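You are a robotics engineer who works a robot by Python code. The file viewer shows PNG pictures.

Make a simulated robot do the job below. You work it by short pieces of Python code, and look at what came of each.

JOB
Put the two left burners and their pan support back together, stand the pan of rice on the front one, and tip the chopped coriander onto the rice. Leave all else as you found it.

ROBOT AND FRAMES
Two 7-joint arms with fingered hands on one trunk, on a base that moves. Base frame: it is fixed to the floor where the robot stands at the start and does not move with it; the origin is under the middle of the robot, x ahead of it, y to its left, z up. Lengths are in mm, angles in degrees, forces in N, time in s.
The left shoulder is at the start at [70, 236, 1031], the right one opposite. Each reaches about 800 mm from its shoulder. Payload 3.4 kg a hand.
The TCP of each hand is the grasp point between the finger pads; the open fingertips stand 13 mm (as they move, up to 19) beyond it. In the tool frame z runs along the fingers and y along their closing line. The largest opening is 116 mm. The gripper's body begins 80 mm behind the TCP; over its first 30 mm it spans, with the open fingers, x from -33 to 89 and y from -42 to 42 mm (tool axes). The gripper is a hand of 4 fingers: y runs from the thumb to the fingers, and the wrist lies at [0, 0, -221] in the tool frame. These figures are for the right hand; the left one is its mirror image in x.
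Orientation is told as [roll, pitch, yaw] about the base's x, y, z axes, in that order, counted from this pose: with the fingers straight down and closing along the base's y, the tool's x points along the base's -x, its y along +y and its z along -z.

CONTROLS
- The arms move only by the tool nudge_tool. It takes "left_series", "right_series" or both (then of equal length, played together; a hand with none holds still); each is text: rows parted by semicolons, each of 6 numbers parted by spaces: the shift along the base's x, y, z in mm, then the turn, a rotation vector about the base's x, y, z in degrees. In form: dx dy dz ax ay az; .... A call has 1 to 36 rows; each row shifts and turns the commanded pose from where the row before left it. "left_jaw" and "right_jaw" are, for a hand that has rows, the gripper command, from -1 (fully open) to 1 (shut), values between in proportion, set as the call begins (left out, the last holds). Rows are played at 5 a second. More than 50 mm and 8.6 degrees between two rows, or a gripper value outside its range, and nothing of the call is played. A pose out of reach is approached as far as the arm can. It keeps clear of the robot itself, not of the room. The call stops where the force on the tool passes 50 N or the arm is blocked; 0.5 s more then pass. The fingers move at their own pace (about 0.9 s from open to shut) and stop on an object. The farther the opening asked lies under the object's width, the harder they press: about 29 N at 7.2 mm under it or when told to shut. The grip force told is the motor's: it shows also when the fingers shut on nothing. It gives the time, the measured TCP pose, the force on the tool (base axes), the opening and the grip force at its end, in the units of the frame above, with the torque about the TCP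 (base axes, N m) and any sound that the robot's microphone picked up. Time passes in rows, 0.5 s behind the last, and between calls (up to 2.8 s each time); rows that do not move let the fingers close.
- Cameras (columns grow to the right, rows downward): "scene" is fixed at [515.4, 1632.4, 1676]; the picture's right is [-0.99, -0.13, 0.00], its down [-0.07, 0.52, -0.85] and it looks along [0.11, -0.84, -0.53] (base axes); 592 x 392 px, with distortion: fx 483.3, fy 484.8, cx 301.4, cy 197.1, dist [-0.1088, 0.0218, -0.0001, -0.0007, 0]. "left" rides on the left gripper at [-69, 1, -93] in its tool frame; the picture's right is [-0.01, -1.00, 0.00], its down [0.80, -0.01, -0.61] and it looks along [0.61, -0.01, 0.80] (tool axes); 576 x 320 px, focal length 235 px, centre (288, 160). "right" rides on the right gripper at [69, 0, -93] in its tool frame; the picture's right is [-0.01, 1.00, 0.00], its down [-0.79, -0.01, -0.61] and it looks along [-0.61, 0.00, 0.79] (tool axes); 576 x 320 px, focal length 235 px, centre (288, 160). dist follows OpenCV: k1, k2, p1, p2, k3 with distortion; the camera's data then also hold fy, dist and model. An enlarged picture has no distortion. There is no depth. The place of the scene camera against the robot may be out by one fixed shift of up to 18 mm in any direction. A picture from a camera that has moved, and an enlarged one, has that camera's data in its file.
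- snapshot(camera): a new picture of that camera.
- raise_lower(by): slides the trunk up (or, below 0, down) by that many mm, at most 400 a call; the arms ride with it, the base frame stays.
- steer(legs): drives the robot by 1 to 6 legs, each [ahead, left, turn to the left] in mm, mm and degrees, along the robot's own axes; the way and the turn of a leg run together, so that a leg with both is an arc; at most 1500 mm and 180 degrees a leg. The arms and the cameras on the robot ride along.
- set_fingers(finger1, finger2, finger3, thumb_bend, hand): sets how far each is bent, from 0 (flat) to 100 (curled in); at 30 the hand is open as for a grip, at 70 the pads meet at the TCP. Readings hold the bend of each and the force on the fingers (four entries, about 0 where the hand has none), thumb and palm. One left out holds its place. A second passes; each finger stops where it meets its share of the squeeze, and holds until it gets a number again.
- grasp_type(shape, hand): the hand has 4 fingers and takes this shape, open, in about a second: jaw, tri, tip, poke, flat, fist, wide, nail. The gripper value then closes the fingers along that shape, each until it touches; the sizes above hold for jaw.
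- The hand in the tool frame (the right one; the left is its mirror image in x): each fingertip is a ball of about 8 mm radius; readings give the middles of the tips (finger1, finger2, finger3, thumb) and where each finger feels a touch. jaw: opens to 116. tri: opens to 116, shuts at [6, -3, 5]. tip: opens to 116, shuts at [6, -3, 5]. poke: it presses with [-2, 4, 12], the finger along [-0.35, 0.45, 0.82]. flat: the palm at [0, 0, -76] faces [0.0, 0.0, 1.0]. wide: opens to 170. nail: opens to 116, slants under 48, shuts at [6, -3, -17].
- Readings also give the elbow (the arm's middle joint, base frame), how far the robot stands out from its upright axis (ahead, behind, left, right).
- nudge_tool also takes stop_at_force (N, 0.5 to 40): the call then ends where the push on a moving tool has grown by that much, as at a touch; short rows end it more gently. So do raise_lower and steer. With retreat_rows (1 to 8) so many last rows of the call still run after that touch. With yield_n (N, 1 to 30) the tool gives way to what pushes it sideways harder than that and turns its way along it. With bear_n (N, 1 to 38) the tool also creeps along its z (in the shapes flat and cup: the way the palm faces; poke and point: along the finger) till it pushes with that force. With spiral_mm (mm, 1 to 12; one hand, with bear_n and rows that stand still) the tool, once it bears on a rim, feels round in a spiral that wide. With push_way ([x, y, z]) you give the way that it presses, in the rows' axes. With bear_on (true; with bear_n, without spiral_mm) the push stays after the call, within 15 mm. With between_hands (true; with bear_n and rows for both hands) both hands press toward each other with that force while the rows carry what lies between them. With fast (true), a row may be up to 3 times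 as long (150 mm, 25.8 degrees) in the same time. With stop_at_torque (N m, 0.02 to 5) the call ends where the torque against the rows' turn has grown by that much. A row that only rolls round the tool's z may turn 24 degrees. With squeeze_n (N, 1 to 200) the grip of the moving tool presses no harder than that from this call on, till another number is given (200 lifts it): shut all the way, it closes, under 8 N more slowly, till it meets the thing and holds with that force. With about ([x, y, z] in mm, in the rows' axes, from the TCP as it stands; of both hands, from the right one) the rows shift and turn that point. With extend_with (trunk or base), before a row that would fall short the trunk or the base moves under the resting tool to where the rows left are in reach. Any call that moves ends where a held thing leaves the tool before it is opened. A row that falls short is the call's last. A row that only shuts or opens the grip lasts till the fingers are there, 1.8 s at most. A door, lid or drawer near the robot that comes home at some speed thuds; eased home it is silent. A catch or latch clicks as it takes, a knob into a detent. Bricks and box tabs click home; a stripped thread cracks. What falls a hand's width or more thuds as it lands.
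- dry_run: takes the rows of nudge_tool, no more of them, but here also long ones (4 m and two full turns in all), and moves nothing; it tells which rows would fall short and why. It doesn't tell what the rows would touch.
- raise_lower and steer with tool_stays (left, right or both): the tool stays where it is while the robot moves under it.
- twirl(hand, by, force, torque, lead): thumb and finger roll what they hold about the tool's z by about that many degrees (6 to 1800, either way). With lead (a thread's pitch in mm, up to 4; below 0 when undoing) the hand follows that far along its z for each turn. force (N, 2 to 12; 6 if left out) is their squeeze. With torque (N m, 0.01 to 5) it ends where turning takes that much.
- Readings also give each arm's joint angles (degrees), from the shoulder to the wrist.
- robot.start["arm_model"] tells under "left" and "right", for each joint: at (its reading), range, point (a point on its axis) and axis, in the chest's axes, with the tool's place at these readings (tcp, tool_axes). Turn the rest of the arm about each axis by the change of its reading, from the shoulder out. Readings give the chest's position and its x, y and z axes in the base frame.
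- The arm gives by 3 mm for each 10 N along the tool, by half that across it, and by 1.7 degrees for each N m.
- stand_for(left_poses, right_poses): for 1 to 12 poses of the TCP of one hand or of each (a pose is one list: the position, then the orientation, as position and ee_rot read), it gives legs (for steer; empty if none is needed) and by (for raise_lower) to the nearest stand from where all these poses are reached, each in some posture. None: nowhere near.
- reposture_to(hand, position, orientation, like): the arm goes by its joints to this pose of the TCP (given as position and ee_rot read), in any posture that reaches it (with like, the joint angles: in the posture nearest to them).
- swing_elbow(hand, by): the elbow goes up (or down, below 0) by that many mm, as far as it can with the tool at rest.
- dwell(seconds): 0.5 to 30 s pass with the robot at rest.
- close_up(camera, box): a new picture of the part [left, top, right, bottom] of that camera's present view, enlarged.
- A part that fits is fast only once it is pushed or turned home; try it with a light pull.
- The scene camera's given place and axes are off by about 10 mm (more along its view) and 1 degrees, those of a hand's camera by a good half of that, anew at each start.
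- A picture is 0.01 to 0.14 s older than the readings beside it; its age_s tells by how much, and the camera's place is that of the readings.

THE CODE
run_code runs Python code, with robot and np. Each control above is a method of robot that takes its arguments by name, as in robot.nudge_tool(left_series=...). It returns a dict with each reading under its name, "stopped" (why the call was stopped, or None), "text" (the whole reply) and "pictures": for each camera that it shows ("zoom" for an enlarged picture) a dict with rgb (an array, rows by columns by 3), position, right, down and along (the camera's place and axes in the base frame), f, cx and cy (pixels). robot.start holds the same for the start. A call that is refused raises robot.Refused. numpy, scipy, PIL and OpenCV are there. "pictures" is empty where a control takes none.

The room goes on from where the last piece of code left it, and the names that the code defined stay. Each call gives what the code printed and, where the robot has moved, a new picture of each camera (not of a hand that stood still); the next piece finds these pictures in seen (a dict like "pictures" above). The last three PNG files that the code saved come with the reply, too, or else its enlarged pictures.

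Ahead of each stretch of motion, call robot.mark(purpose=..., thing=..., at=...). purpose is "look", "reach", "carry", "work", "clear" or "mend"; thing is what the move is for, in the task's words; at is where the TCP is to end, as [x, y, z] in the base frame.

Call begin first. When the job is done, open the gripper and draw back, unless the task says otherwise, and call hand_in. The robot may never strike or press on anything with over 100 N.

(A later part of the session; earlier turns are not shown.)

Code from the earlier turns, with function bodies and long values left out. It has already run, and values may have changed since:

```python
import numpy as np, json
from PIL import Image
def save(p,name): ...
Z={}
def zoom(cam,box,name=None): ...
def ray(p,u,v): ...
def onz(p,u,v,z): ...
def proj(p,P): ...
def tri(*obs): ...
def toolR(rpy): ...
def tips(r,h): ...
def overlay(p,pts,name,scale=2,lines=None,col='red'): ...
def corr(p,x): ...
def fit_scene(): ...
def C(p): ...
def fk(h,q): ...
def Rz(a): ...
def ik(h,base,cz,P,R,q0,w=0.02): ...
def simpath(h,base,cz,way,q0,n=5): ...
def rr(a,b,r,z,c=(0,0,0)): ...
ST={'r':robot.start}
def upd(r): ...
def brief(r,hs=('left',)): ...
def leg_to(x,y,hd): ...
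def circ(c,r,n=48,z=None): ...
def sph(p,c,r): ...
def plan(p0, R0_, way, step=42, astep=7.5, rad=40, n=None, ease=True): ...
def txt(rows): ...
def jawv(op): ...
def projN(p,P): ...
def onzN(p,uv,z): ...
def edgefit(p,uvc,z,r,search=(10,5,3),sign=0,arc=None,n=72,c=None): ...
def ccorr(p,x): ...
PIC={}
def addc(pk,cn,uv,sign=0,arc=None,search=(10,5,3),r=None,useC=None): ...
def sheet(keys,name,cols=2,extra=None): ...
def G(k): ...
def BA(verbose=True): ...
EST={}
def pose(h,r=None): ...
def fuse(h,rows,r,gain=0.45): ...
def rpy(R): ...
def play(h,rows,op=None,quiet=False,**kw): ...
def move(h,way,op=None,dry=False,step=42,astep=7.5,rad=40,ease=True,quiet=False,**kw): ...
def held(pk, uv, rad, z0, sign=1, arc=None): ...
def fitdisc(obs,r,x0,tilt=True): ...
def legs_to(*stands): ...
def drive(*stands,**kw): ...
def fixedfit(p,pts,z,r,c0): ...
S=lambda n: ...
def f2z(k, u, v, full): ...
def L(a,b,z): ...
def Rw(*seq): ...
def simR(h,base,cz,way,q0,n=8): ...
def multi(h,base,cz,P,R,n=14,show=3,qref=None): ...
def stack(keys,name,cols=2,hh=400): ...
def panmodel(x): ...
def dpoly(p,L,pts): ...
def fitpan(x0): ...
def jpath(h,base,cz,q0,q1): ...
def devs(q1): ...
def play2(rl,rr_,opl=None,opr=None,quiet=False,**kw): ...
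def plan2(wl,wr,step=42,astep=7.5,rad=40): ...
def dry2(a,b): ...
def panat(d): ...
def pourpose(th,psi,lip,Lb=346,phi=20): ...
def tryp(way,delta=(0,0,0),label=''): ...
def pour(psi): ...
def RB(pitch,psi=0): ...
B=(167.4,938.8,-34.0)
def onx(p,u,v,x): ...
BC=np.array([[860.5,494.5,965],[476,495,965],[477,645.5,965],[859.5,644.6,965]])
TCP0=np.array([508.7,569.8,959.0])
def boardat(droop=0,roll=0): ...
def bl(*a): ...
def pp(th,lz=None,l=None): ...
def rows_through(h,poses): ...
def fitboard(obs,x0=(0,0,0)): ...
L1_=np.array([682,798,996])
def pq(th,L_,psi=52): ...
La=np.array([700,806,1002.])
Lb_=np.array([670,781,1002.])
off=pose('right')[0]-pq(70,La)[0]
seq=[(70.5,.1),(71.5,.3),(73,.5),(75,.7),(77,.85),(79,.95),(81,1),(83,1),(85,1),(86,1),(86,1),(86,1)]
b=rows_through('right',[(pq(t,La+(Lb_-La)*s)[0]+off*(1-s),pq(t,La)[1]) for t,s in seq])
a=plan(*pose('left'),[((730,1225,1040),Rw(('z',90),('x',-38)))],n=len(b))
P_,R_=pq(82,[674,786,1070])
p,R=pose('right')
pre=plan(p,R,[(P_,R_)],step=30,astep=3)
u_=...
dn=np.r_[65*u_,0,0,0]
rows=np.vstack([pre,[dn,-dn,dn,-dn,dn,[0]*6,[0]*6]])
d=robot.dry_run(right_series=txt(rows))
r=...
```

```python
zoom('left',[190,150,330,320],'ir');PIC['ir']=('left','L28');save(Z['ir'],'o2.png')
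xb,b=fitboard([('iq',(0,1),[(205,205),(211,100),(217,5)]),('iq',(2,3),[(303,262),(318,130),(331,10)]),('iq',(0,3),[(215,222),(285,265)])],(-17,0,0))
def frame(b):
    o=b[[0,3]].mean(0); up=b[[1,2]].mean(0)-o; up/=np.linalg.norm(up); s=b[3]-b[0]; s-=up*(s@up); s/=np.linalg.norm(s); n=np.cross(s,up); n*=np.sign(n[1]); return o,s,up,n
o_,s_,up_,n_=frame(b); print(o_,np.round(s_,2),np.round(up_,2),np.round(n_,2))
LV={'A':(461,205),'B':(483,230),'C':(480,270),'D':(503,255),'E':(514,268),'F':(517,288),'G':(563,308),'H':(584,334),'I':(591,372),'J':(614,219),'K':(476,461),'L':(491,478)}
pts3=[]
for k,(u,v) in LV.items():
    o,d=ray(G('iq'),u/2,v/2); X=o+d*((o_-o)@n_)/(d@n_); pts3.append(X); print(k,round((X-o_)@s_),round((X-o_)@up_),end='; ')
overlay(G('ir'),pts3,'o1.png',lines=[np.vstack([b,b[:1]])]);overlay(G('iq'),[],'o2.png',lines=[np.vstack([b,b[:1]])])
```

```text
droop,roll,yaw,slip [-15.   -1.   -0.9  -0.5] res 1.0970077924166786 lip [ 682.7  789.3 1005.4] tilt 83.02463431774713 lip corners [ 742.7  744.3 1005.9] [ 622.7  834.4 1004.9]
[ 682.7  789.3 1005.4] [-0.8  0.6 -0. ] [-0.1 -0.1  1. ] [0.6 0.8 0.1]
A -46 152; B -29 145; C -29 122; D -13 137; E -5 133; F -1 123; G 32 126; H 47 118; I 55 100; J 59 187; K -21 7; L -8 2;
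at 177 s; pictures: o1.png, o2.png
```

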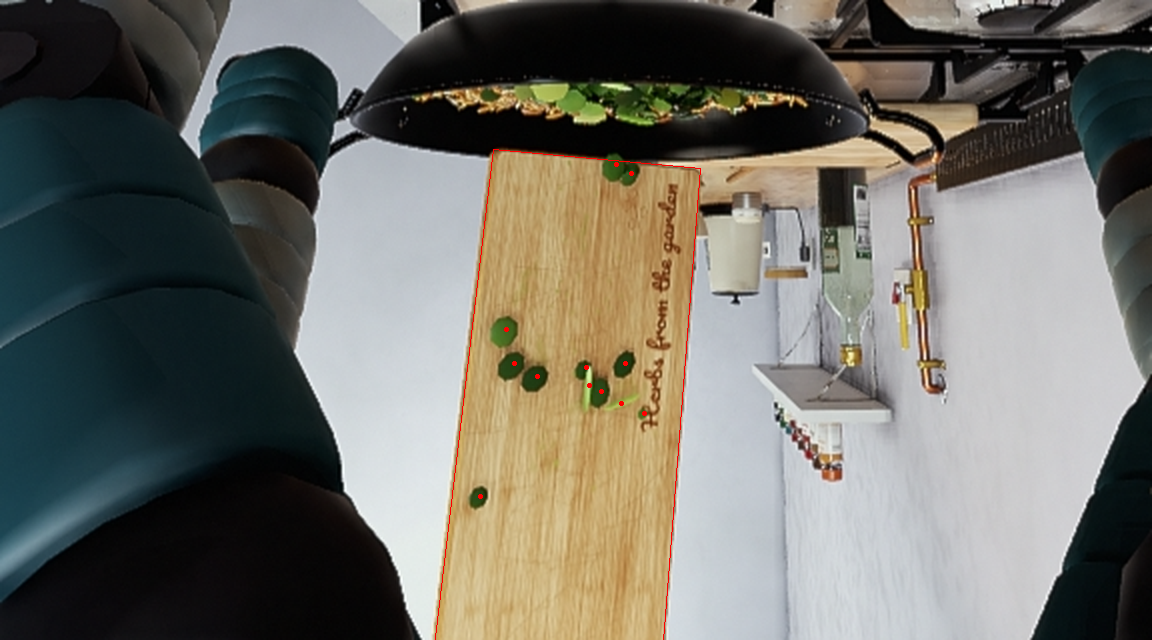

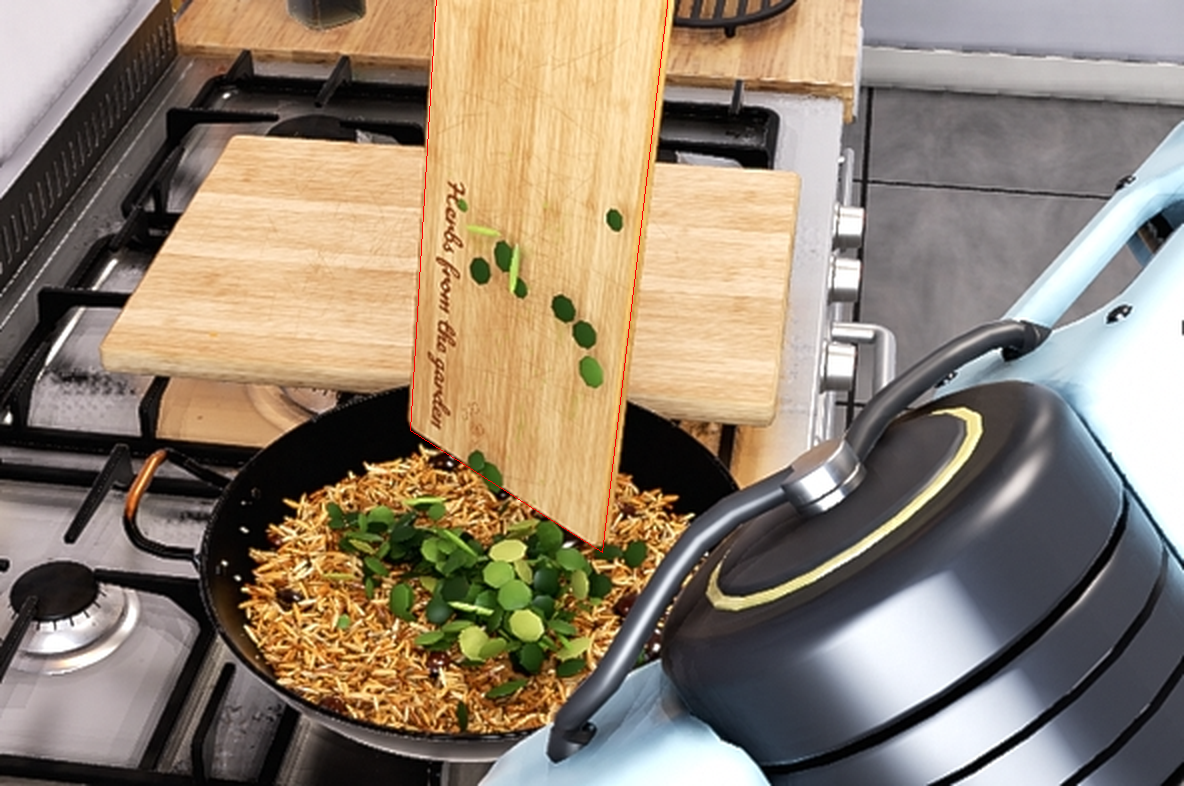

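```python
o2=o_+[0,0,35]
az=np.degrees(np.arctan2(n_[1],n_[0])); RS=Rw(('z',90),('x',-50),('z',az-90)); print(az,np.round(RS,2))
def tcp_at(s,d,push=None,alpha=3.5,o=None):
    o=o2 if o is None else o
    dl=(350-d)*np.radians(alpha) if push is None else push
    return o+s*s_+d*up_+n_*(8-dl)-(19*RS[:,0]+4.3*RS[:,2])
st=tcp_at(-30,176,push=-25); print(st,tcp_at(-15,-8))
a=plan(*pose('left'),[((765,1040,1190),Rw(('z',90),('x',-45),('z',-15))),(st,RS)],step=42,rad=60); bb_=plan(*pose('right'),[(pose('right')[0]+[0,0,35],None)],n=len(a))
S1=[tcp_at(-30,172),tcp_at(-17,135),tcp_at(-15,-8)]
a2=plan(st,RS,[(P,None) for P in S1]+[(tcp_at(50,208,push=-20),None),(tcp_at(43,-8),None)],step=45)
d=dry2(np.vstack([a,a2]),np.vstack([bb_,np.zeros_like(a2)]))
if 'every row' in d['text']:
    robot.mark(purpose='reach',thing='chopped coriander stuck on the board',at=[float(x) for x in S1[0]])
    r=play2(a,bb_,opl=6)
    zoom('left',[100,40,480,300],'is');PIC['is']=('left','L29')
    overlay(G('is'),[P+[0,0,35] for P in pts3],'o1.png',lines=[np.vstack([b,b[:1]])+[0,0,35]])
```

```text
53.13797555704433 [[-0.4 -0.8 -0.5]
 [-0.5  0.6 -0.6]
 [ 0.8 -0.  -0.6]]
[ 720.8  794.5 1207.7] [ 696.4  782.4 1019.2]
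31 every row is in reach
left fingertips at the last pose, as now bent (base frame): [[605.0, 862.0, 1001.0], [590.0, 844.0, 1031.0], [691.0, 767.0, 1030.0], [706.0, 787.0, 1002.0]]
right fingertips at the last pose, as now bent (base frame): [[640.0, 774.0, 1386.0], [670.0, 751.0, 1387.0], [660.0, 737.0, 1382.0], [630.0, 760.0, 1382.0]]
t 181.2 stopped: None base [167.4, 938.8, -34.0] chest [172.5, 938.2, 1418.6]
left [718.6, 795.9, 1208.0] [-0.3, 50.2, 52.8] F [-0.4, 0.4, -0.5] M [-0.03, -0.02, 0.02] open 6.4 grip 0.1 
   q [88.9, 54.4, -100.4, 76.2, -36.7, 68.1, 3.3] elb [625.6, 1162.7, 1409.8] ff [0.0, 0.1, 0.1, 0.0, 0.1, 0.0] bend [68.0, 68.0, 68.0, 68.0]
right [649.3, 754.5, 1389.4] [11.5, -0.1, -37.7] F [0.3, 0.3, -4.2] M [-0.03, 0.07, 0.01] open 6.8 grip 29.0 
   q [119.0, -10.9, -100.7, 43.9, -52.8, 89.7, 148.9] elb [328.2, 636.4, 1542.6] ff [27.0, 24.6, 25.5, 0.0, 26.7, 0.0] bend [70.0, 69.0, 70.0, 68.0]
extra {'right_touch': [[19.2, 4.6, 3.0], [-19.0, 5.0, 3.1], [-18.1, -3.3, 3.8], [18.6, -4.0, 4.6]], "left joints allow a turn about the tool's z of": [180.0, -190.0], "right joints allow a turn about the tool's z of": [30.0, -320.0]}
   est [ 719.8  795.2 1207.9] [ 649.6  754.1 1388.6]
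at 181 s; pictures: scene, right, left, o1.png
```

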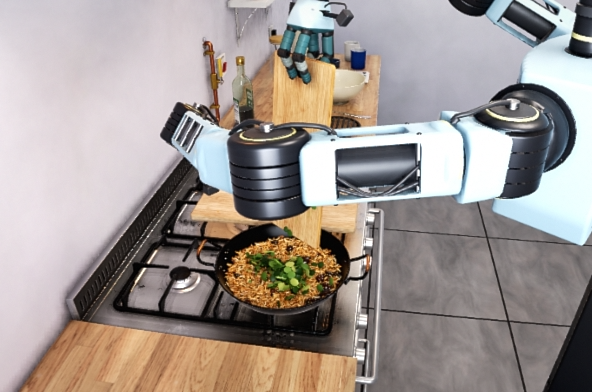

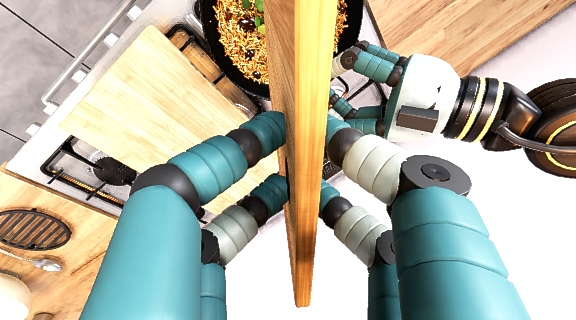

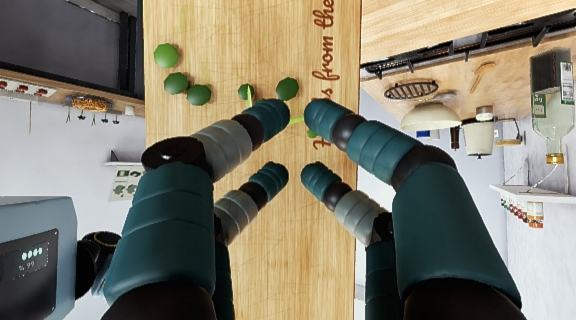

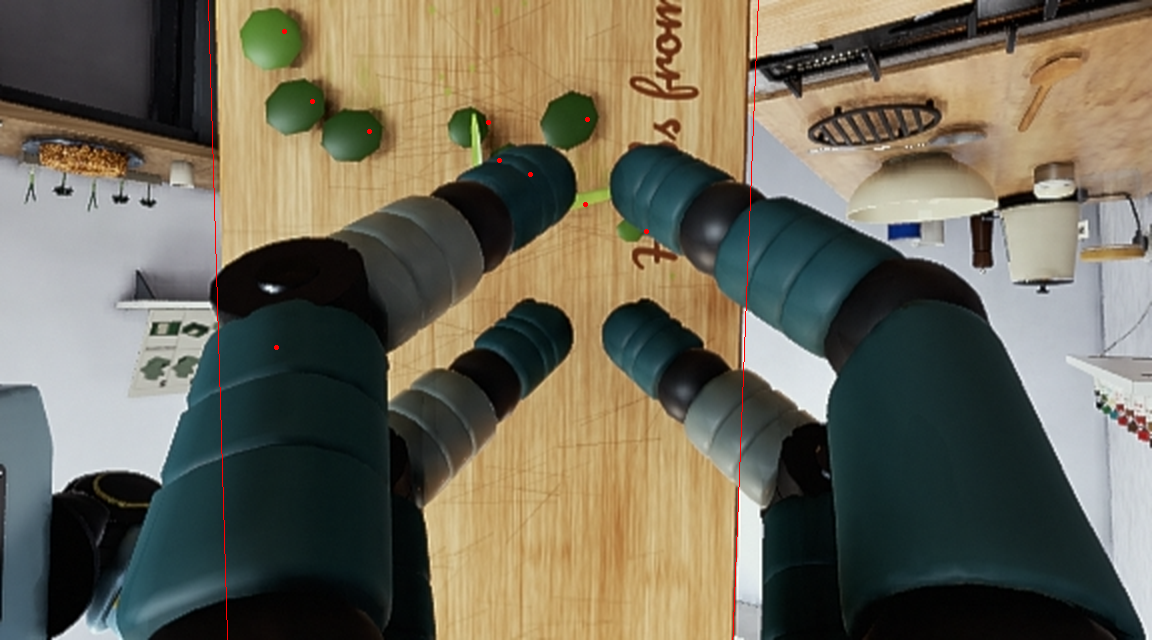

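```python
import inspect
print(o2,s_,up_,n_)
print(RS)
brief(ST['r'],['left','right'])
```

```text
[ 682.7  789.3 1040.4] [-0.8  0.6 -0. ] [-0.1 -0.1  1. ] [0.6 0.8 0.1]
[[-0.4 -0.8 -0.5]
 [-0.5  0.6 -0.6]
 [ 0.8 -0.  -0.6]]
t 181.2 stopped: None base [167.4, 938.8, -34.0] chest [172.5, 938.2, 1418.6]
left [718.6, 795.9, 1208.0] [-0.3, 50.2, 52.8] F [-0.4, 0.4, -0.5] M [-0.03, -0.02, 0.02] open 6.4 grip 0.1 
   q [88.9, 54.4, -100.4, 76.2, -36.7, 68.1, 3.3] elb [625.6, 1162.7, 1409.8] ff [0.0, 0.1, 0.1, 0.0, 0.1, 0.0] bend [68.0, 68.0, 68.0, 68.0]
right [649.3, 754.5, 1389.4] [11.5, -0.1, -37.7] F [0.3, 0.3, -4.2] M [-0.03, 0.07, 0.01] open 6.8 grip 29.0 
   q [119.0, -10.9, -100.7, 43.9, -52.8, 89.7, 148.9] elb [328.2, 636.4, 1542.6] ff [27.0, 24.6, 25.5, 0.0, 26.7, 0.0] bend [70.0, 69.0, 70.0, 68.0]
extra {'right_touch': [[19.2, 4.6, 3.0], [-19.0, 5.0, 3.1], [-18.1, -3.3, 3.8], [18.6, -4.0, 4.6]], "left joints allow a turn about the tool's z of": [180.0, -190.0], "right joints allow a turn about the tool's z of": [30.0, -320.0]}
at 181 s; pictures: none, as the robot has not moved
```

```python
np.set_printoptions(precision=3,suppress=True)
print(o2,s_,up_,n_); print(RS)
a=robot.snapshot(camera='left')['pictures']['left']; b=robot.snapshot(camera='scene')['pictures']['scene']; c=robot.snapshot(camera='right')['pictures']['right']
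Image.fromarray(a['rgb']).resize((1152,640),Image.LANCZOS).save('l.png')
Image.fromarray(b['rgb']).resize((1184,784),Image.LANCZOS).save('s.png')
Image.fromarray(c['rgb']).resize((1152,640),Image.LANCZOS).save('r.png')
for s,d in [(-30,172),(-17,135),(-15,-8),(50,205),(43,135),(43,-8)]: print(s,d,tcp_at(s,d))
np.set_printoptions(precision=1,suppress=True)
```

```text
[ 682.732  789.326 1040.409] [-0.799  0.601 -0.015] [-0.084 -0.087  0.993] [0.596 0.794 0.121]
[[-0.386 -0.8   -0.46 ]
 [-0.514  0.6   -0.613]
 [ 0.766 -0.    -0.643]]
-30 172 [ 699.773  766.393 1199.45 ]
-17 135 [ 691.164  775.645 1162.256]
-15 -8 [ 696.434  782.397 1019.232]
50 205 [ 634.277  813.215 1231.246]
43 135 [ 643.231  811.722 1161.354]
43 -8 [ 650.098  817.271 1018.36 ]
at 181 s; pictures: l.png, s.png, r.png
```

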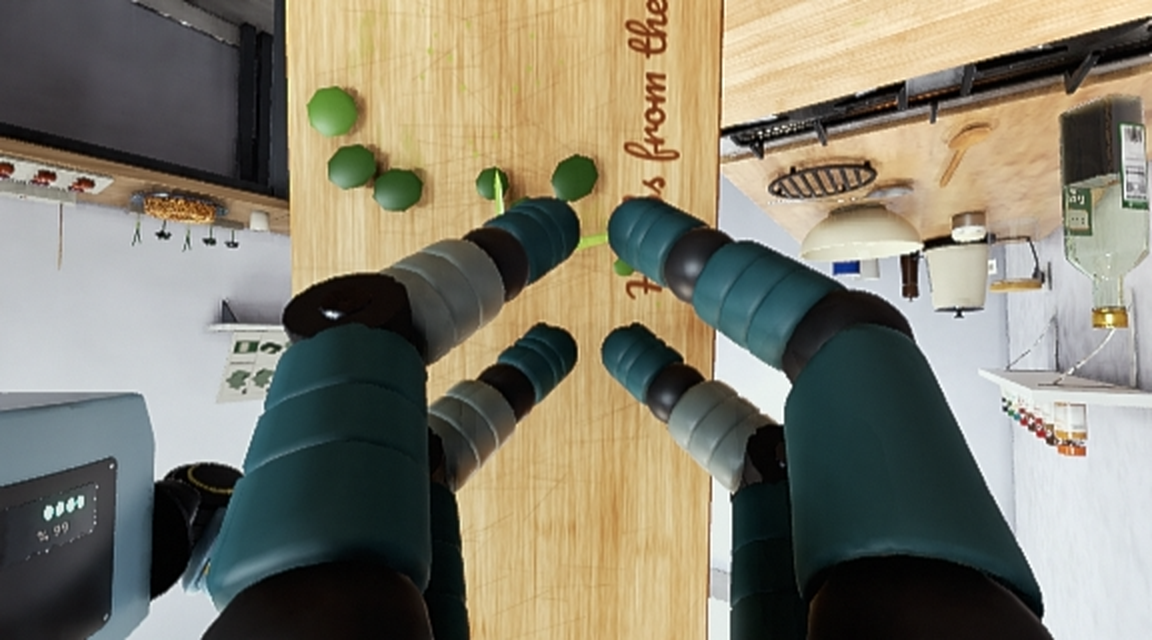

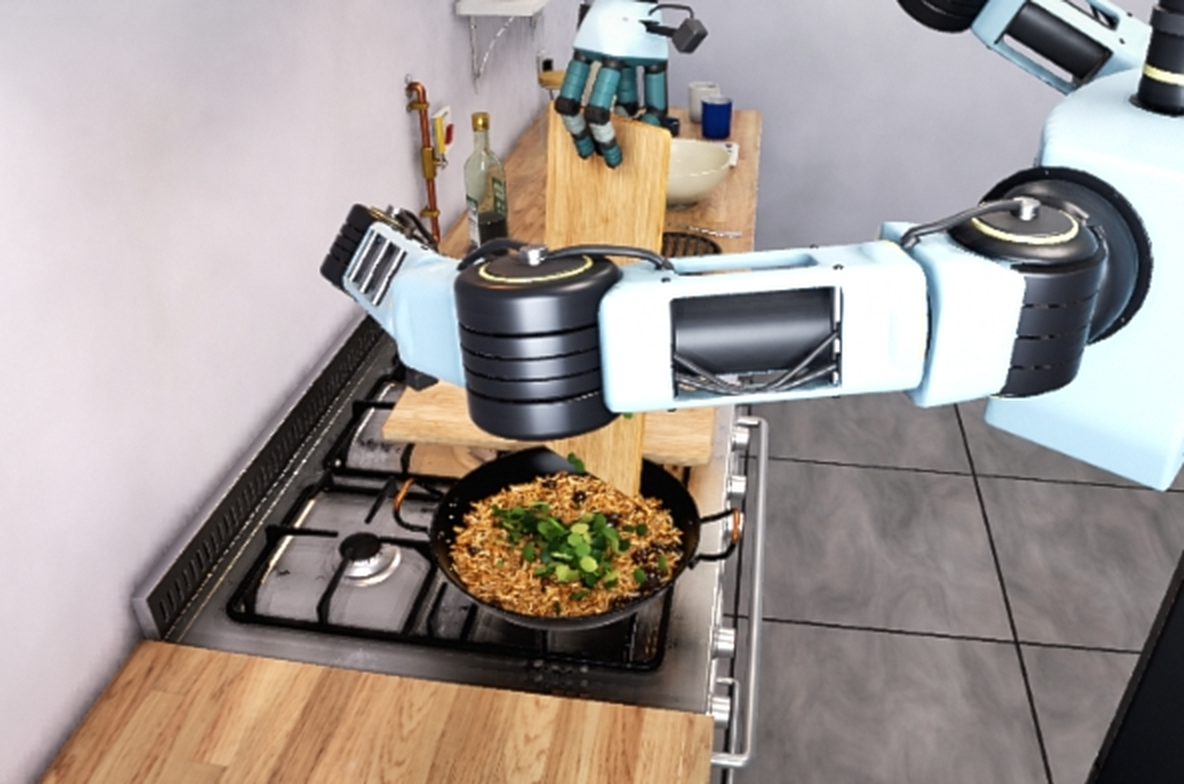

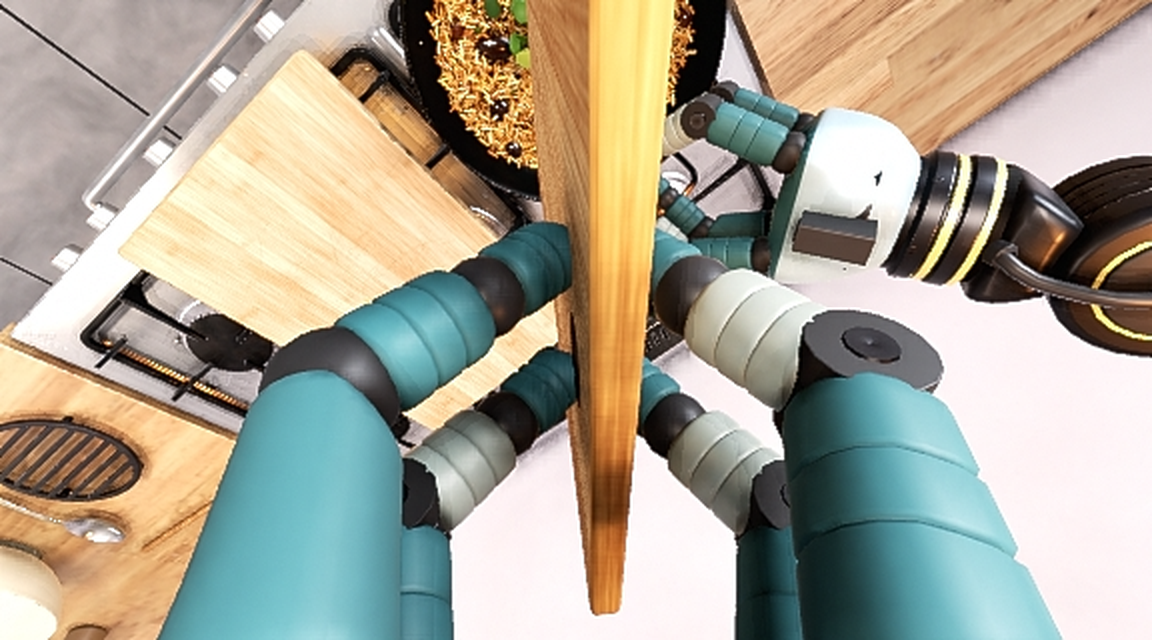

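```python
S1=[tcp_at(-28,172,alpha=4.5),tcp_at(-15,135,alpha=4.5),tcp_at(-13,-8,alpha=4.0)]
robot.mark(purpose='work',thing='chopped coriander',at=[float(round(v)) for v in S1[-1]])
r=move('left',[(P,None) for P in S1],step=16,rad=12)
brief(r,('right',))
```

```text
t 184.8 stopped: None base [167.4, 938.8, -34.0] chest [172.5, 937.8, 1418.4]
left [693.2, 780.9, 1016.9] [-0.2, 50.1, 52.9] F [0.3, 0.0, 0.6] M [0.0, 0.0, 0.03] open 6.4 grip 0.0 
   q [65.7, 40.6, -99.8, 57.7, -33.0, 58.2, -16.8] elb [613.9, 1109.3, 1322.0] ff [0.0, 0.0, 0.0, 0.1, 0.1, 0.0] bend [68.0, 68.0, 68.0, 68.0]
extra {'right_touch': [[17.7, 5.2, 2.9], [-19.0, 5.9, 2.7], [-17.8, -3.3, 3.7], [18.6, -3.8, 3.1]], "left joints allow a turn about the tool's z of": [160.0, -210.0]}
   est [ 693.1  781.  1018. ] [-0.2 50.1 52.9]
t 184.8 stopped: None base [167.4, 938.8, -34.0] chest [172.5, 937.8, 1418.4]
right [649.3, 754.5, 1389.3] [11.5, -0.1, -37.7] F [0.4, -0.2, -3.7] M [-0.07, 0.04, 0.01] open 6.9 grip 28.9 
   q [119.0, -11.0, -100.7, 43.9, -52.8, 89.7, 148.9] elb [328.2, 636.4, 1542.6] ff [26.9, 25.3, 25.9, 0.0, 26.6, 0.0] bend [69.0, 69.0, 70.0, 68.0]
extra {'right_touch': [[17.7, 5.2, 2.9], [-19.0, 5.9, 2.7], [-17.8, -3.3, 3.7], [18.6, -3.8, 3.1]], "left joints allow a turn about the tool's z of": [160.0, -210.0]}
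at 185 s; pictures: scene, left
```

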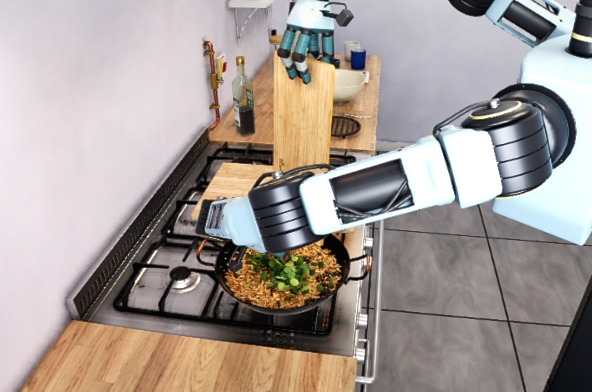

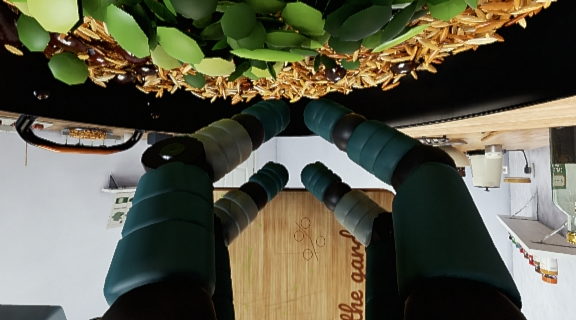

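```python
W=[tcp_at(-5,0,push=-22),tcp_at(45,190,push=-22),tcp_at(52,212,push=-16)]
robot.mark(purpose='reach',thing='chopped coriander',at=[float(round(v)) for v in W[-1]])
r=move('left',[(P,None) for P in W],step=36,rad=25)
a=r['pictures']['left']; Image.fromarray(a['rgb']).resize((1152,640),Image.LANCZOS).save('l.png')
b=r['pictures']['scene']; Image.fromarray(b['rgb']).resize((1184,784),Image.LANCZOS).save('s.png')
```

```text
t 187.1 stopped: None base [167.4, 938.8, -34.0] chest [172.6, 938.3, 1422.4]
left [647.9, 834.5, 1242.6] [-0.5, 50.0, 52.9] F [0.0, 0.7, 0.9] M [0.03, 0.01, -0.01] open 6.4 grip 0.1 
   q [92.4, 70.7, -99.3, 102.4, -42.4, 63.0, 13.8] elb [595.1, 1236.4, 1420.6] ff [0.1, 0.0, 0.0, 0.1, 0.0, 0.1] bend [68.0, 68.0, 68.0, 68.0]
extra {'right_touch': [[18.6, 4.9, 3.2], [-19.0, 5.6, 2.5], [-19.2, -2.4, 4.0], [19.1, -4.2, 5.0]], "left joints allow a turn about the tool's z of": [190.0, -170.0]}
   est [ 647.4  834.  1241.8] [-0.3 50.1 52.9]
Traceback (most recent call last):
  File "code115", line 4, in <module>
    a=r['pictures']['left']; Image.fromarray(a['rgb']).resize((1152,640),Image.LANCZOS).save('l.png')
      ~~~~~~~~~~~~~^^^^^^^^
KeyError: 'left'
at 187 s; pictures: scene, left
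```

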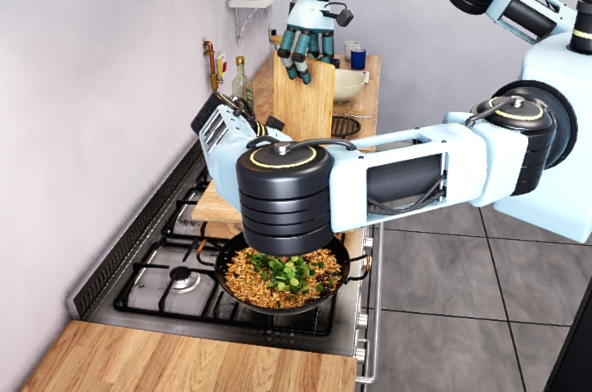

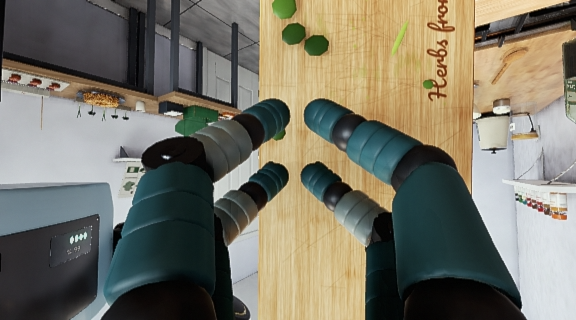

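```python
a=seen['left']; Image.fromarray(a['rgb']).resize((1152,640),Image.LANCZOS).save('l.png')
print(PIC.keys())
for k,v in list(PIC.items())[-6:]: print(k,v)
z=zoom('left',[240,0,520,160],'w2')
Image.fromarray(z['rgb']).save('z.png')
print(z['rgb'].shape)
```

```text
dict_keys(['a', 'b', 'c', 'd', 'e', 'f', 'g', 'h', 'i', 'fing', 'base', 'p_f', 'l1', 'l2', 'l3', 'r1', 'r2', 'm1', 'm2', 'm3', 'm4', 'ta', 'tb', 'n1', 'n2', 'p_sc', 'p_oth', 'p_rb', 'q1', 's1', 's3', 's2', 't1', 't2', 't3', 'u1', 'u2', 'v1', 'v2', 'v3', 'w1', 'x1', 'x2', 'x4', 'y1', 'y5', 'y6', 'y7', 'y8', 'y7b', 'y8b', 'z1', 'z2', 'z3', 'z4', 'z5', 'z6', 'z7', 'z8', 'g1', 'g2', 'aa', 'ab', 'ac', 'ad', 'ba', 'bb', 'bc', 'bd', 'be', 'bf', 'bg', 'ca', 'cb', 'cc', 'L20', 'ce', 'cf', 'cg', 'L23', 'ch', 'ci', 'cj', 'da', 'db', 'ea', 'ed', 'ee', 'eb', 'ec', 'ef', 'ga', 'gb', 'hb', 'hc', 'ha', 'hd', 'he', 'R4', 'ia', 'R5', 'ie', 'ig', 'ii', 'ik', 'il', 'im', 'in', 'io', 'ip', 'iq', 'ir', 'is'])
in ('scene', None)
io ('scene', None)
ip ('scene', None)
iq ('scene', None)
ir ('left', 'L28')
is ('left', 'L29')
(320, 576, 3)
at 187 s; pictures: l.png, z.png
```

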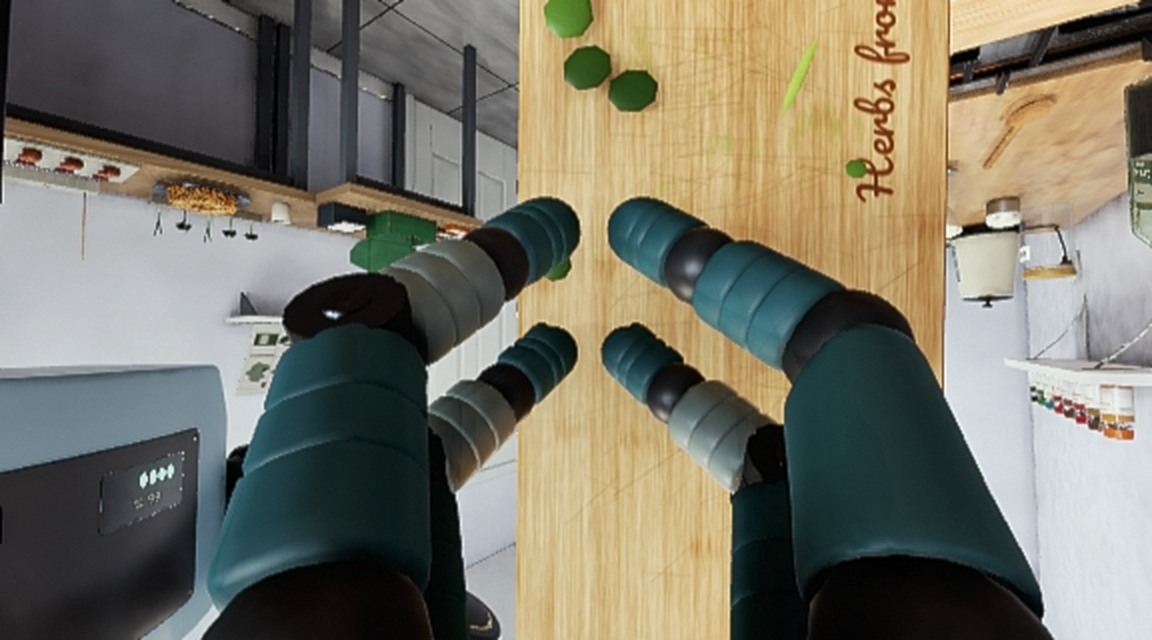

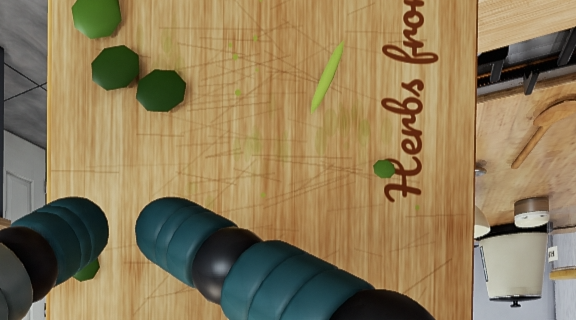

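```python
Z['it']=seen['left']; PIC['it']=('left','L30')
p=G('it')
def ray(p,u,v):
    d=np.array(p['along'])+np.array(p['right'])*(u-p['cx'])/p['f']+np.array(p['down'])*(v-p['cy'])/p['f']; return np.array(p['position'],float),d
def onb(p,u,v,off=0):
    c,d=ray(p,u,v); t=((o2+n_*off-c)@n_)/(d@n_); X=c+t*d; return np.array([(X-o2)@s_,(X-o2)@up_])
for off in (0,-3,-6,-9,-12):
    print(off,[onb(p,u/2,v/2,off) for u,v in [(519,5),(949,5),(517,330),(944,330)]])
for nm,(u,v) in dict(I=(568,14),H=(587,67),G=(633,90),J=(556,263),st1=(813,43),st2=(786,109),A=(855,168)).items(): print(nm,onb(p,u/2,v/2,-6))
P,R=pose('left'); tip=P+19*R[:,0]+4.3*R[:,2]; print('tip',(tip-o2)@s_,(tip-o2)@up_,(tip-o2)@n_)
```

```text
0 [array([ 76. , 106.2]), array([-61.6, 103. ]), array([ 75.8, 209.9]), array([-68.1, 207.5])]
-3 [array([ 76.4, 104.5]), array([-63.9, 101.3]), array([ 76.2, 210.2]), array([-70.5, 207.8])]
-6 [array([ 76.7, 102.8]), array([-66.2,  99.5]), array([ 76.5, 210.5]), array([-72.9, 208.1])]
-9 [array([ 77.1, 101.1]), array([-68.5,  97.8]), array([ 76.9, 210.8]), array([-75.3, 208.3])]
-12 [array([77.4, 99.5]), array([-70.7,  96. ]), array([ 77.2, 211.1]), array([-77.8, 208.6])]
I [ 60.5 105.3]
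H [ 53.9 122. ]
G [ 38.4 129.1]
J [ 63.3 187.2]
st1 [-21.4 112.7]
st2 [-13.4 134.2]
A [-38.1 153.2]
tip 51.91476930218511 212.5821591568637 24.706652809325483
at 187 s; pictures: none, as the robot has not moved
```

```python
S2=[tcp_at(54,206,alpha=6.0),tcp_at(50,140,alpha=5.8),tcp_at(47,95,alpha=5.6),tcp_at(44,-8,alpha=5.0)]
robot.mark(purpose='work',thing='chopped coriander',at=[float(round(v)) for v in S2[-1]])
r=move('left',[(P,None) for P in S2],step=16,rad=8)
W=[tcp_at(36,0,push=-8),tcp_at(-24,170,push=-10),tcp_at(-28,180,push=-6)]
robot.mark(purpose='reach',thing='chopped coriander',at=[float(round(v)) for v in W[-1]])
r=move('left',[(P,None) for P in W],step=36,rad=25)
```

```text
t 191.1 stopped: None base [167.4, 938.8, -34.0] chest [172.4, 938.2, 1423.2]
left [641.8, 810.1, 1016.6] [-0.4, 50.2, 52.9] F [-0.4, -0.4, 0.2] M [-0.03, 0.01, -0.01] open 6.4 grip 0.0 
   q [63.9, 51.4, -100.9, 77.3, -37.0, 48.6, -13.7] elb [607.7, 1158.6, 1336.5] ff [0.0, 0.0, 0.0, 0.0, 0.0, 0.0] bend [68.0, 68.0, 68.0, 68.0]
extra {'right_touch': [[18.2, 4.4, 2.4], [-19.4, 5.6, 3.0], [-18.1, -3.1, 4.4], [18.4, -3.6, 4.2]], "left joints allow a turn about the tool's z of": [170.0, -210.0]}
   est [ 642.9  810.3 1016.9] [-0.4 50.1 52.9]
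t 193.2 stopped: None base [167.4, 938.8, -34.0] chest [172.8, 938.2, 1423.4]
left [708.0, 780.1, 1210.2] [-0.3, 50.2, 53.0] F [1.0, 0.0, 0.0] M [0.02, 0.03, -0.03] open 6.4 grip 0.0 
   q [86.6, 53.2, -97.3, 77.7, -39.2, 66.4, 6.0] elb [623.2, 1157.6, 1408.2] ff [0.0, 0.0, 0.0, 0.0, 0.0, 0.0] bend [68.0, 68.0, 68.0, 68.0]
extra {'right_touch': [[18.8, 5.4, 3.7], [-18.7, 5.8, 2.9], [-18.4, -2.9, 4.0], [18.4, -4.5, 4.2]], "left joints allow a turn about the tool's z of": [180.0, -190.0]}
   est [ 707.7  780.2 1209.8] [-0.3 50.2 52.9]
at 193 s; pictures: scene, left
```

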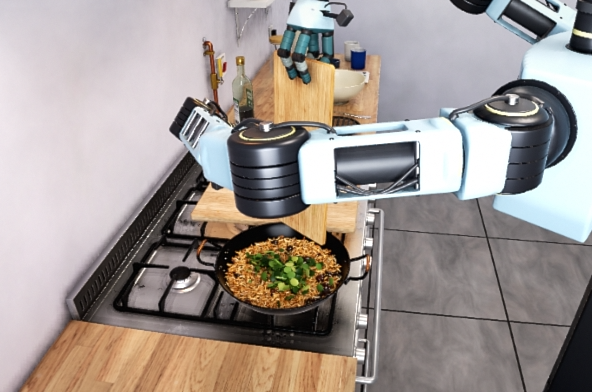

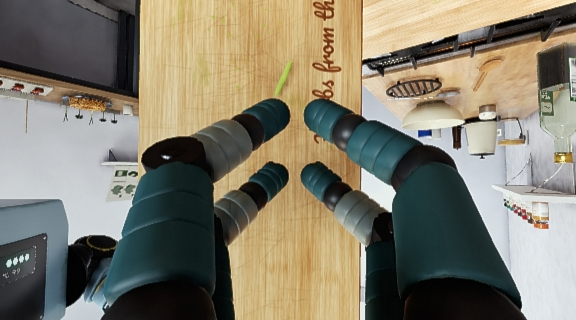

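```python
Z['iu']=seen['left']; PIC['iu']=('left','L31'); p=G('iu')
for off in (-9,-12,-15,-18,-21):
    print(off,[onb(p,u,v,off) for u,v in [(141.5,2),(363,2),(138,150),(361,110)]])
for nm,(u,v) in dict(st1=(291,62),st2=(276,98)).items(): print(nm,onb(p,u,v,-15))
P,R=pose('left'); tip=P+19*R[:,0]+4.3*R[:,2]; print('tip',(tip-o2)@s_,(tip-o2)@up_,(tip-o2)@n_)
z=zoom('left',[200,20,400,170],'w3')
```

```text
-9 [array([67. , 78.3]), array([-70.4,  75. ]), array([ 72. , 169.9]), array([-71.9, 141.5])]
-12 [array([68.8, 76.6]), array([-71.3,  73.3]), array([ 73.8, 170. ]), array([-72.9, 141.1])]
-15 [array([70.5, 75. ]), array([-72.2,  71.6]), array([ 75.7, 170.1]), array([-73.8, 140.7])]
-18 [array([72.3, 73.3]), array([-73.2,  69.8]), array([ 77.6, 170.3]), array([-74.8, 140.3])]
-21 [array([74.1, 71.6]), array([-74.1,  68.1]), array([ 79.4, 170.4]), array([-75.7, 139.9])]
st1 [-26.2 110.4]
st2 [-16.7 133.9]
tip -28.197652878962213 180.40203695456964 14.120228262201637
at 193 s; pictures: 364_zoom.png
```

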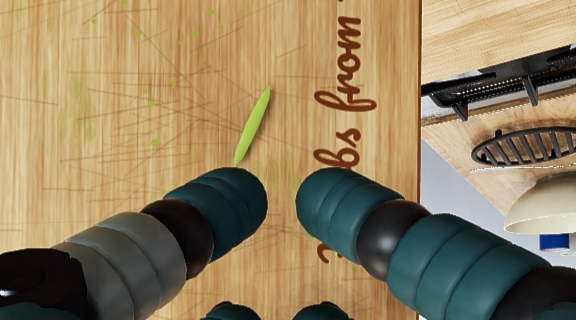

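```python
S3=[tcp_at(-31,172,alpha=7.8),tcp_at(-31,135,alpha=7.4),tcp_at(-33,100,alpha=7.1),tcp_at(-30,-8,alpha=6.5)]
print(S3)
robot.mark(purpose='work',thing='chopped coriander',at=[float(round(v)) for v in S3[-1]])
r=move('left',[(P,None) for P in S3],step=16,rad=8)
```

```text
[array([ 692.6,  755.2, 1197.9]), array([ 693.6,  755.6, 1160.7]), array([ 696.3,  754.9, 1125.6]), array([ 697.3,  758.5, 1017.2])]
t 196.6 stopped: None base [167.4, 938.8, -34.0] chest [172.9, 937.6, 1422.2]
left [696.5, 757.1, 1016.0] [-0.3, 50.2, 52.9] F [0.5, -0.4, -0.2] M [0.0, 0.01, 0.0] open 6.4 grip 0.1 
   q [64.7, 34.8, -97.7, 50.4, -34.0, 60.0, -16.5] elb [611.2, 1084.8, 1315.2] ff [0.1, 0.1, 0.1, 0.0, 0.1, 0.0] bend [68.0, 68.0, 68.0, 68.0]
extra {'right_touch': [[18.2, 4.7, 3.4], [-20.0, 5.8, 2.7], [-18.0, -2.8, 3.6], [18.0, -3.9, 3.8]], "left joints allow a turn about the tool's z of": [160.0, -200.0]}
   est [ 696.9  757.9 1016.7] [-0.3 50.2 52.9]
at 197 s; pictures: scene, left
```

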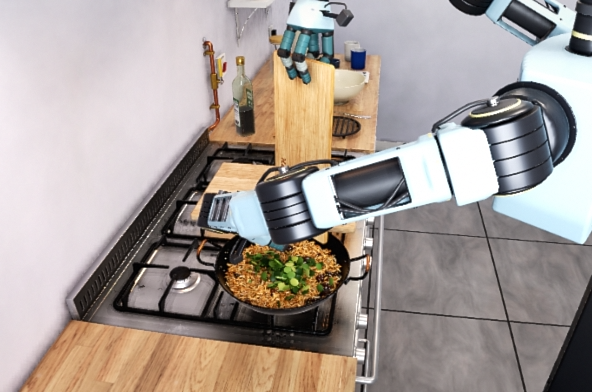

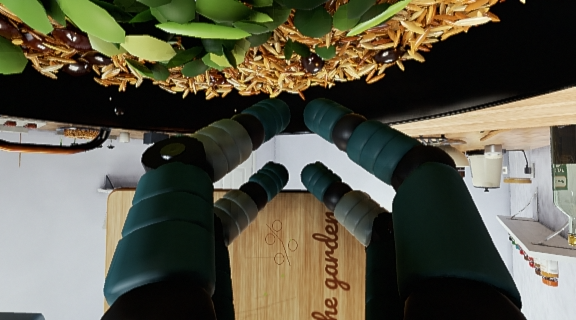

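```python
W=[(np.array([722,791,1040.]),None),(np.array([785,900,1270.]),None)]
robot.mark(purpose='clear',thing='chopped coriander',at=[785,900,1270])
r=move('left',W,step=42,rad=25)
z=zoom('left',[168,0,408,133],'w4')
```

```text
t 198.8 stopped: None base [167.4, 938.8, -34.0] chest [173.3, 937.8, 1426.0]
left [785.7, 900.5, 1269.4] [-0.4, 50.1, 52.9] F [-0.3, -0.1, -0.9] M [0.01, -0.02, 0.04] open 6.3 grip 0.2 
   q [90.0, 60.1, -92.1, 60.9, -39.0, 89.8, -2.9] elb [616.0, 1188.2, 1424.2] ff [0.0, 0.1, 0.0, 0.0, 0.1, 0.0] bend [68.0, 68.0, 68.0, 68.0]
extra {'right_touch': [[18.1, 5.5, 3.1], [-18.6, 5.3, 3.6], [-17.7, -3.1, 4.1], [18.5, -3.8, 3.9]], "left joints allow a turn about the tool's z of": [170.0, -180.0]}
   est [ 785.3  900.2 1269.7] [-0.4 50.1 52.9]
at 199 s; pictures: scene, left, 368_zoom.png
```

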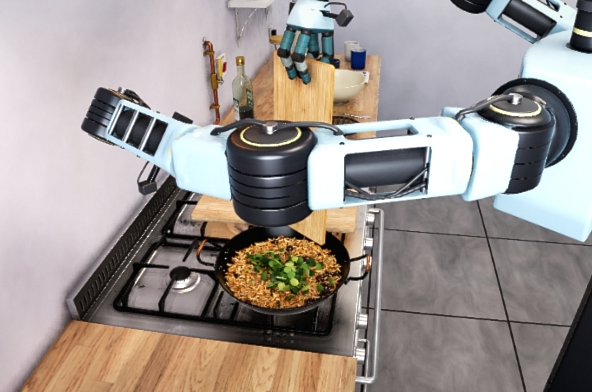

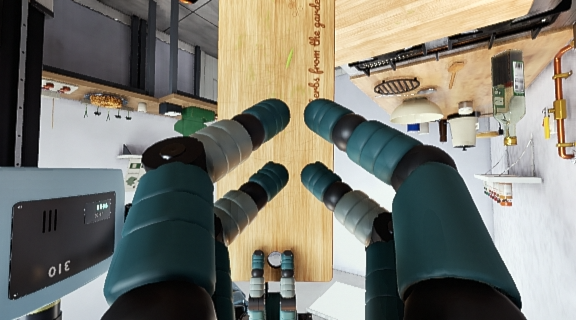

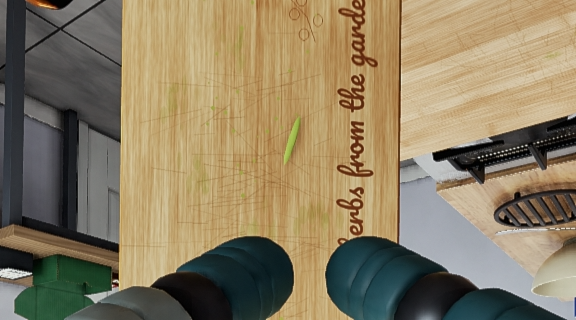

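```python
print(BC,TCP0)
print(pose('right'),pq(83,(682.7,789.3,1040))[0],rpy(pq(83,(682.7,789.3,1040))[1]))
```

```text
[[860.5 494.5 965. ]
 [476.  495.  965. ]
 [477.  645.5 965. ]
 [859.5 644.6 965. ]] [508.7 569.8 959. ]
(array([ 649.6,  754.1, 1388.6]), array([[-0.8,  0.6,  0.1],
       [ 0.6,  0.8,  0.2],
       [-0. ,  0.2, -1. ]])) [ 656.4  755.7 1387.4] [ 10.2   0.  -38. ]
at 199 s; pictures: none, as the robot has not moved
```

```python
B=(167.4,938.8,-34.0)
WR=[pq(65,(700,795,1075),50),pq(45,(735,795,1110),44),pq(25,(790,750,1165),30),pq(10,(830,660,1215),15),(np.array([500,568,1255.]),RB(-116.5,1))]
for P,R in WR: print(P,rpy(R))
q=simR('right',B,1426,WR,ST['r']['right_joints'] if 'right_joints' in ST['r'] else [119.0,-11.0,-100.7,43.9,-52.8,89.7,148.9])
print('after trunk down'); q2=simR('right',B,1226,[(np.array([508.7,569.8,975.]),RB(-116.5,0)),(TCP0,RB(-109.6,0)),(np.array([440,570,960.]),RB(-109.6,0))],q)
WL=[(np.array([770,1040,1280.]),Rw(('y',35),('z',45))),(np.array([720,1150,1290.]),Rw(('y',10),('z',35)))]
print(rpy(RS),rpy(WL[0][1]),rpy(WL[1][1]))
a,b=plan2(WL,WR,step=36,astep=6.0,rad=60); dry2(a,b)
```

```text
[ 604.9  681.7 1392.2] [ 36.1   0.  -40. ]
[ 557.   623.1 1357.5] [ 63.6  -0.  -46. ]
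[ 515.3  591.4 1312.9] [ 88.8   0.  -60. ]
[ 497.1  570.8 1275.8] [105.9  -0.  -75. ]
[ 500.  568. 1255.] [116.5  -0.  -89. ]
   [ 604.9  681.7 1392.2] q [ 124.6   24.4 -111.8   84.1  -37.3   57.9  142.7] err 0.0 max 0.0 elbow [ 225.9  505.5 1565.9] wrist [ 521.2  581.9 1570.7]
   [ 557.   623.1 1357.5] q [ 104.8   56.7 -102.6  107.5  -36.2   36.2  126.7] err 0.0 max 0.0 elbow [ 114.6  430.3 1465.1] wrist [ 414.6  485.6 1455.8]
   [ 515.3  591.4 1312.9] q [ 48.   72.5 -65.  120.5   0.1  18.5  70.7] err 0.0 max 0.0 elbow [  24.6  442.9 1363.9] wrist [ 323.9  480.9 1317.4]
   [ 497.1  570.8 1275.8] q [ -1.8  54.9 -27.3 118.8  19.4  22.6  27.4] err 0.0 max 0.0 elbow [ -10.6  510.9 1257.7] wrist [ 291.8  515.8 1215.2]
   [ 500.  568. 1255.] q [-10.7  33.2 -22.7 112.8  17.1  28.5   9.2] err 0.0 max 0.0 elbow [   0.4  594.5 1190.8] wrist [ 302.2  564.5 1156.4]
after trunk down
   [508.7 569.8 975. ] q [ -6.5  28.3 -29.1  95.   14.8  41.3   7.5] err 0.0 max 0.0 elbow [ 25.3 605.8 977.8] wrist [310.9 569.8 876.4]
   [508.7 569.8 959. ] q [ -8.2  31.1 -29.1  98.5  16.6  33.8   6.5] err 0.0 max 0.0 elbow [ 13.3 599.8 983.8] wrist [300.5 569.8 884.9]
   [440. 570. 960.] q [-21.   40.2 -24.9 106.9  21.9  39.8   3.2] err 0.0 max 0.0 elbow [ -44.   592.6 1014.6] wrist [231.8 570.  885.9]
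[-0.  50.  53.1] [ 0. 35. 45.] [-0. 10. 35.]
22 every row is in reach
left fingertips at the last pose, as now bent (base frame): [[728.0, 1169.0, 1283.0], [698.0, 1148.0, 1290.0], [710.0, 1130.0, 1289.0], [741.0, 1151.0, 1283.0]]
right fingertips at the last pose, as now bent (base frame): [[499.0, 588.0, 1264.0], [499.0, 550.0, 1265.0], [506.0, 550.0, 1249.0], [506.0, 587.0, 1249.0]]
at 199 s; pictures: scene
```

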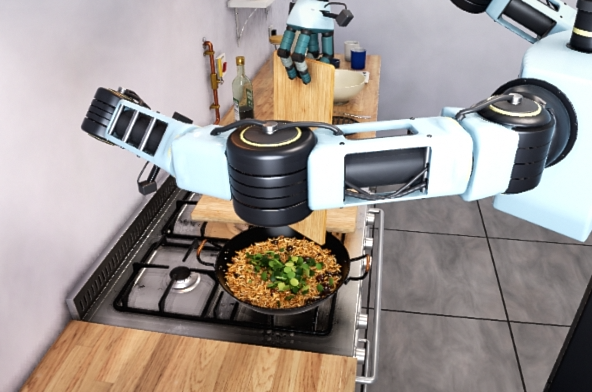

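```python
robot.mark(purpose='carry',thing='herb board',at=[500,568,1255])
r=play2(a,b,opl=116)
```

```text
t 204.4 stopped: None base [167.4, 938.8, -34.0] chest [170.4, 938.0, 1418.6]
left [720.1, 1150.4, 1291.5] [-0.1, 9.8, 35.0] F [-0.5, 0.2, -0.1] M [0.01, 0.03, 0.03] open 115.2 grip 0.0 
   q [102.7, 98.3, -85.1, 101.9, -78.2, 109.9, -13.8] elb [503.5, 1328.8, 1418.9] ff [0.0, 0.1, 0.1, 0.0, 0.1, 0.0] bend [30.0, 30.0, 30.0, 29.0]
right [500.5, 568.0, 1253.4] [116.4, 0.4, -88.9] F [-0.3, 0.9, -2.6] M [-0.02, 0.54, -0.03] open 6.4 grip 28.9 
   q [-12.1, 30.4, -19.3, 114.2, 9.0, 26.6, 16.7] elb [-1.1, 609.6, 1174.0] ff [30.5, 30.3, 32.8, 0.0, 31.3, 0.0] bend [68.0, 68.0, 71.0, 68.0]
extra {'right_touch': [[17.7, 7.6, 3.8], [-18.6, 7.6, 3.4], [-17.9, -1.5, 3.8], [19.2, -3.8, 4.0]], "left joints allow a turn about the tool's z of": [150.0, -180.0], "right joints allow a turn about the tool's z of": [190.0, -230.0]}
   est [ 720.  1150.2 1290.7] [ 500.2  568.  1254.3]
at 204 s; pictures: scene, right, left
```

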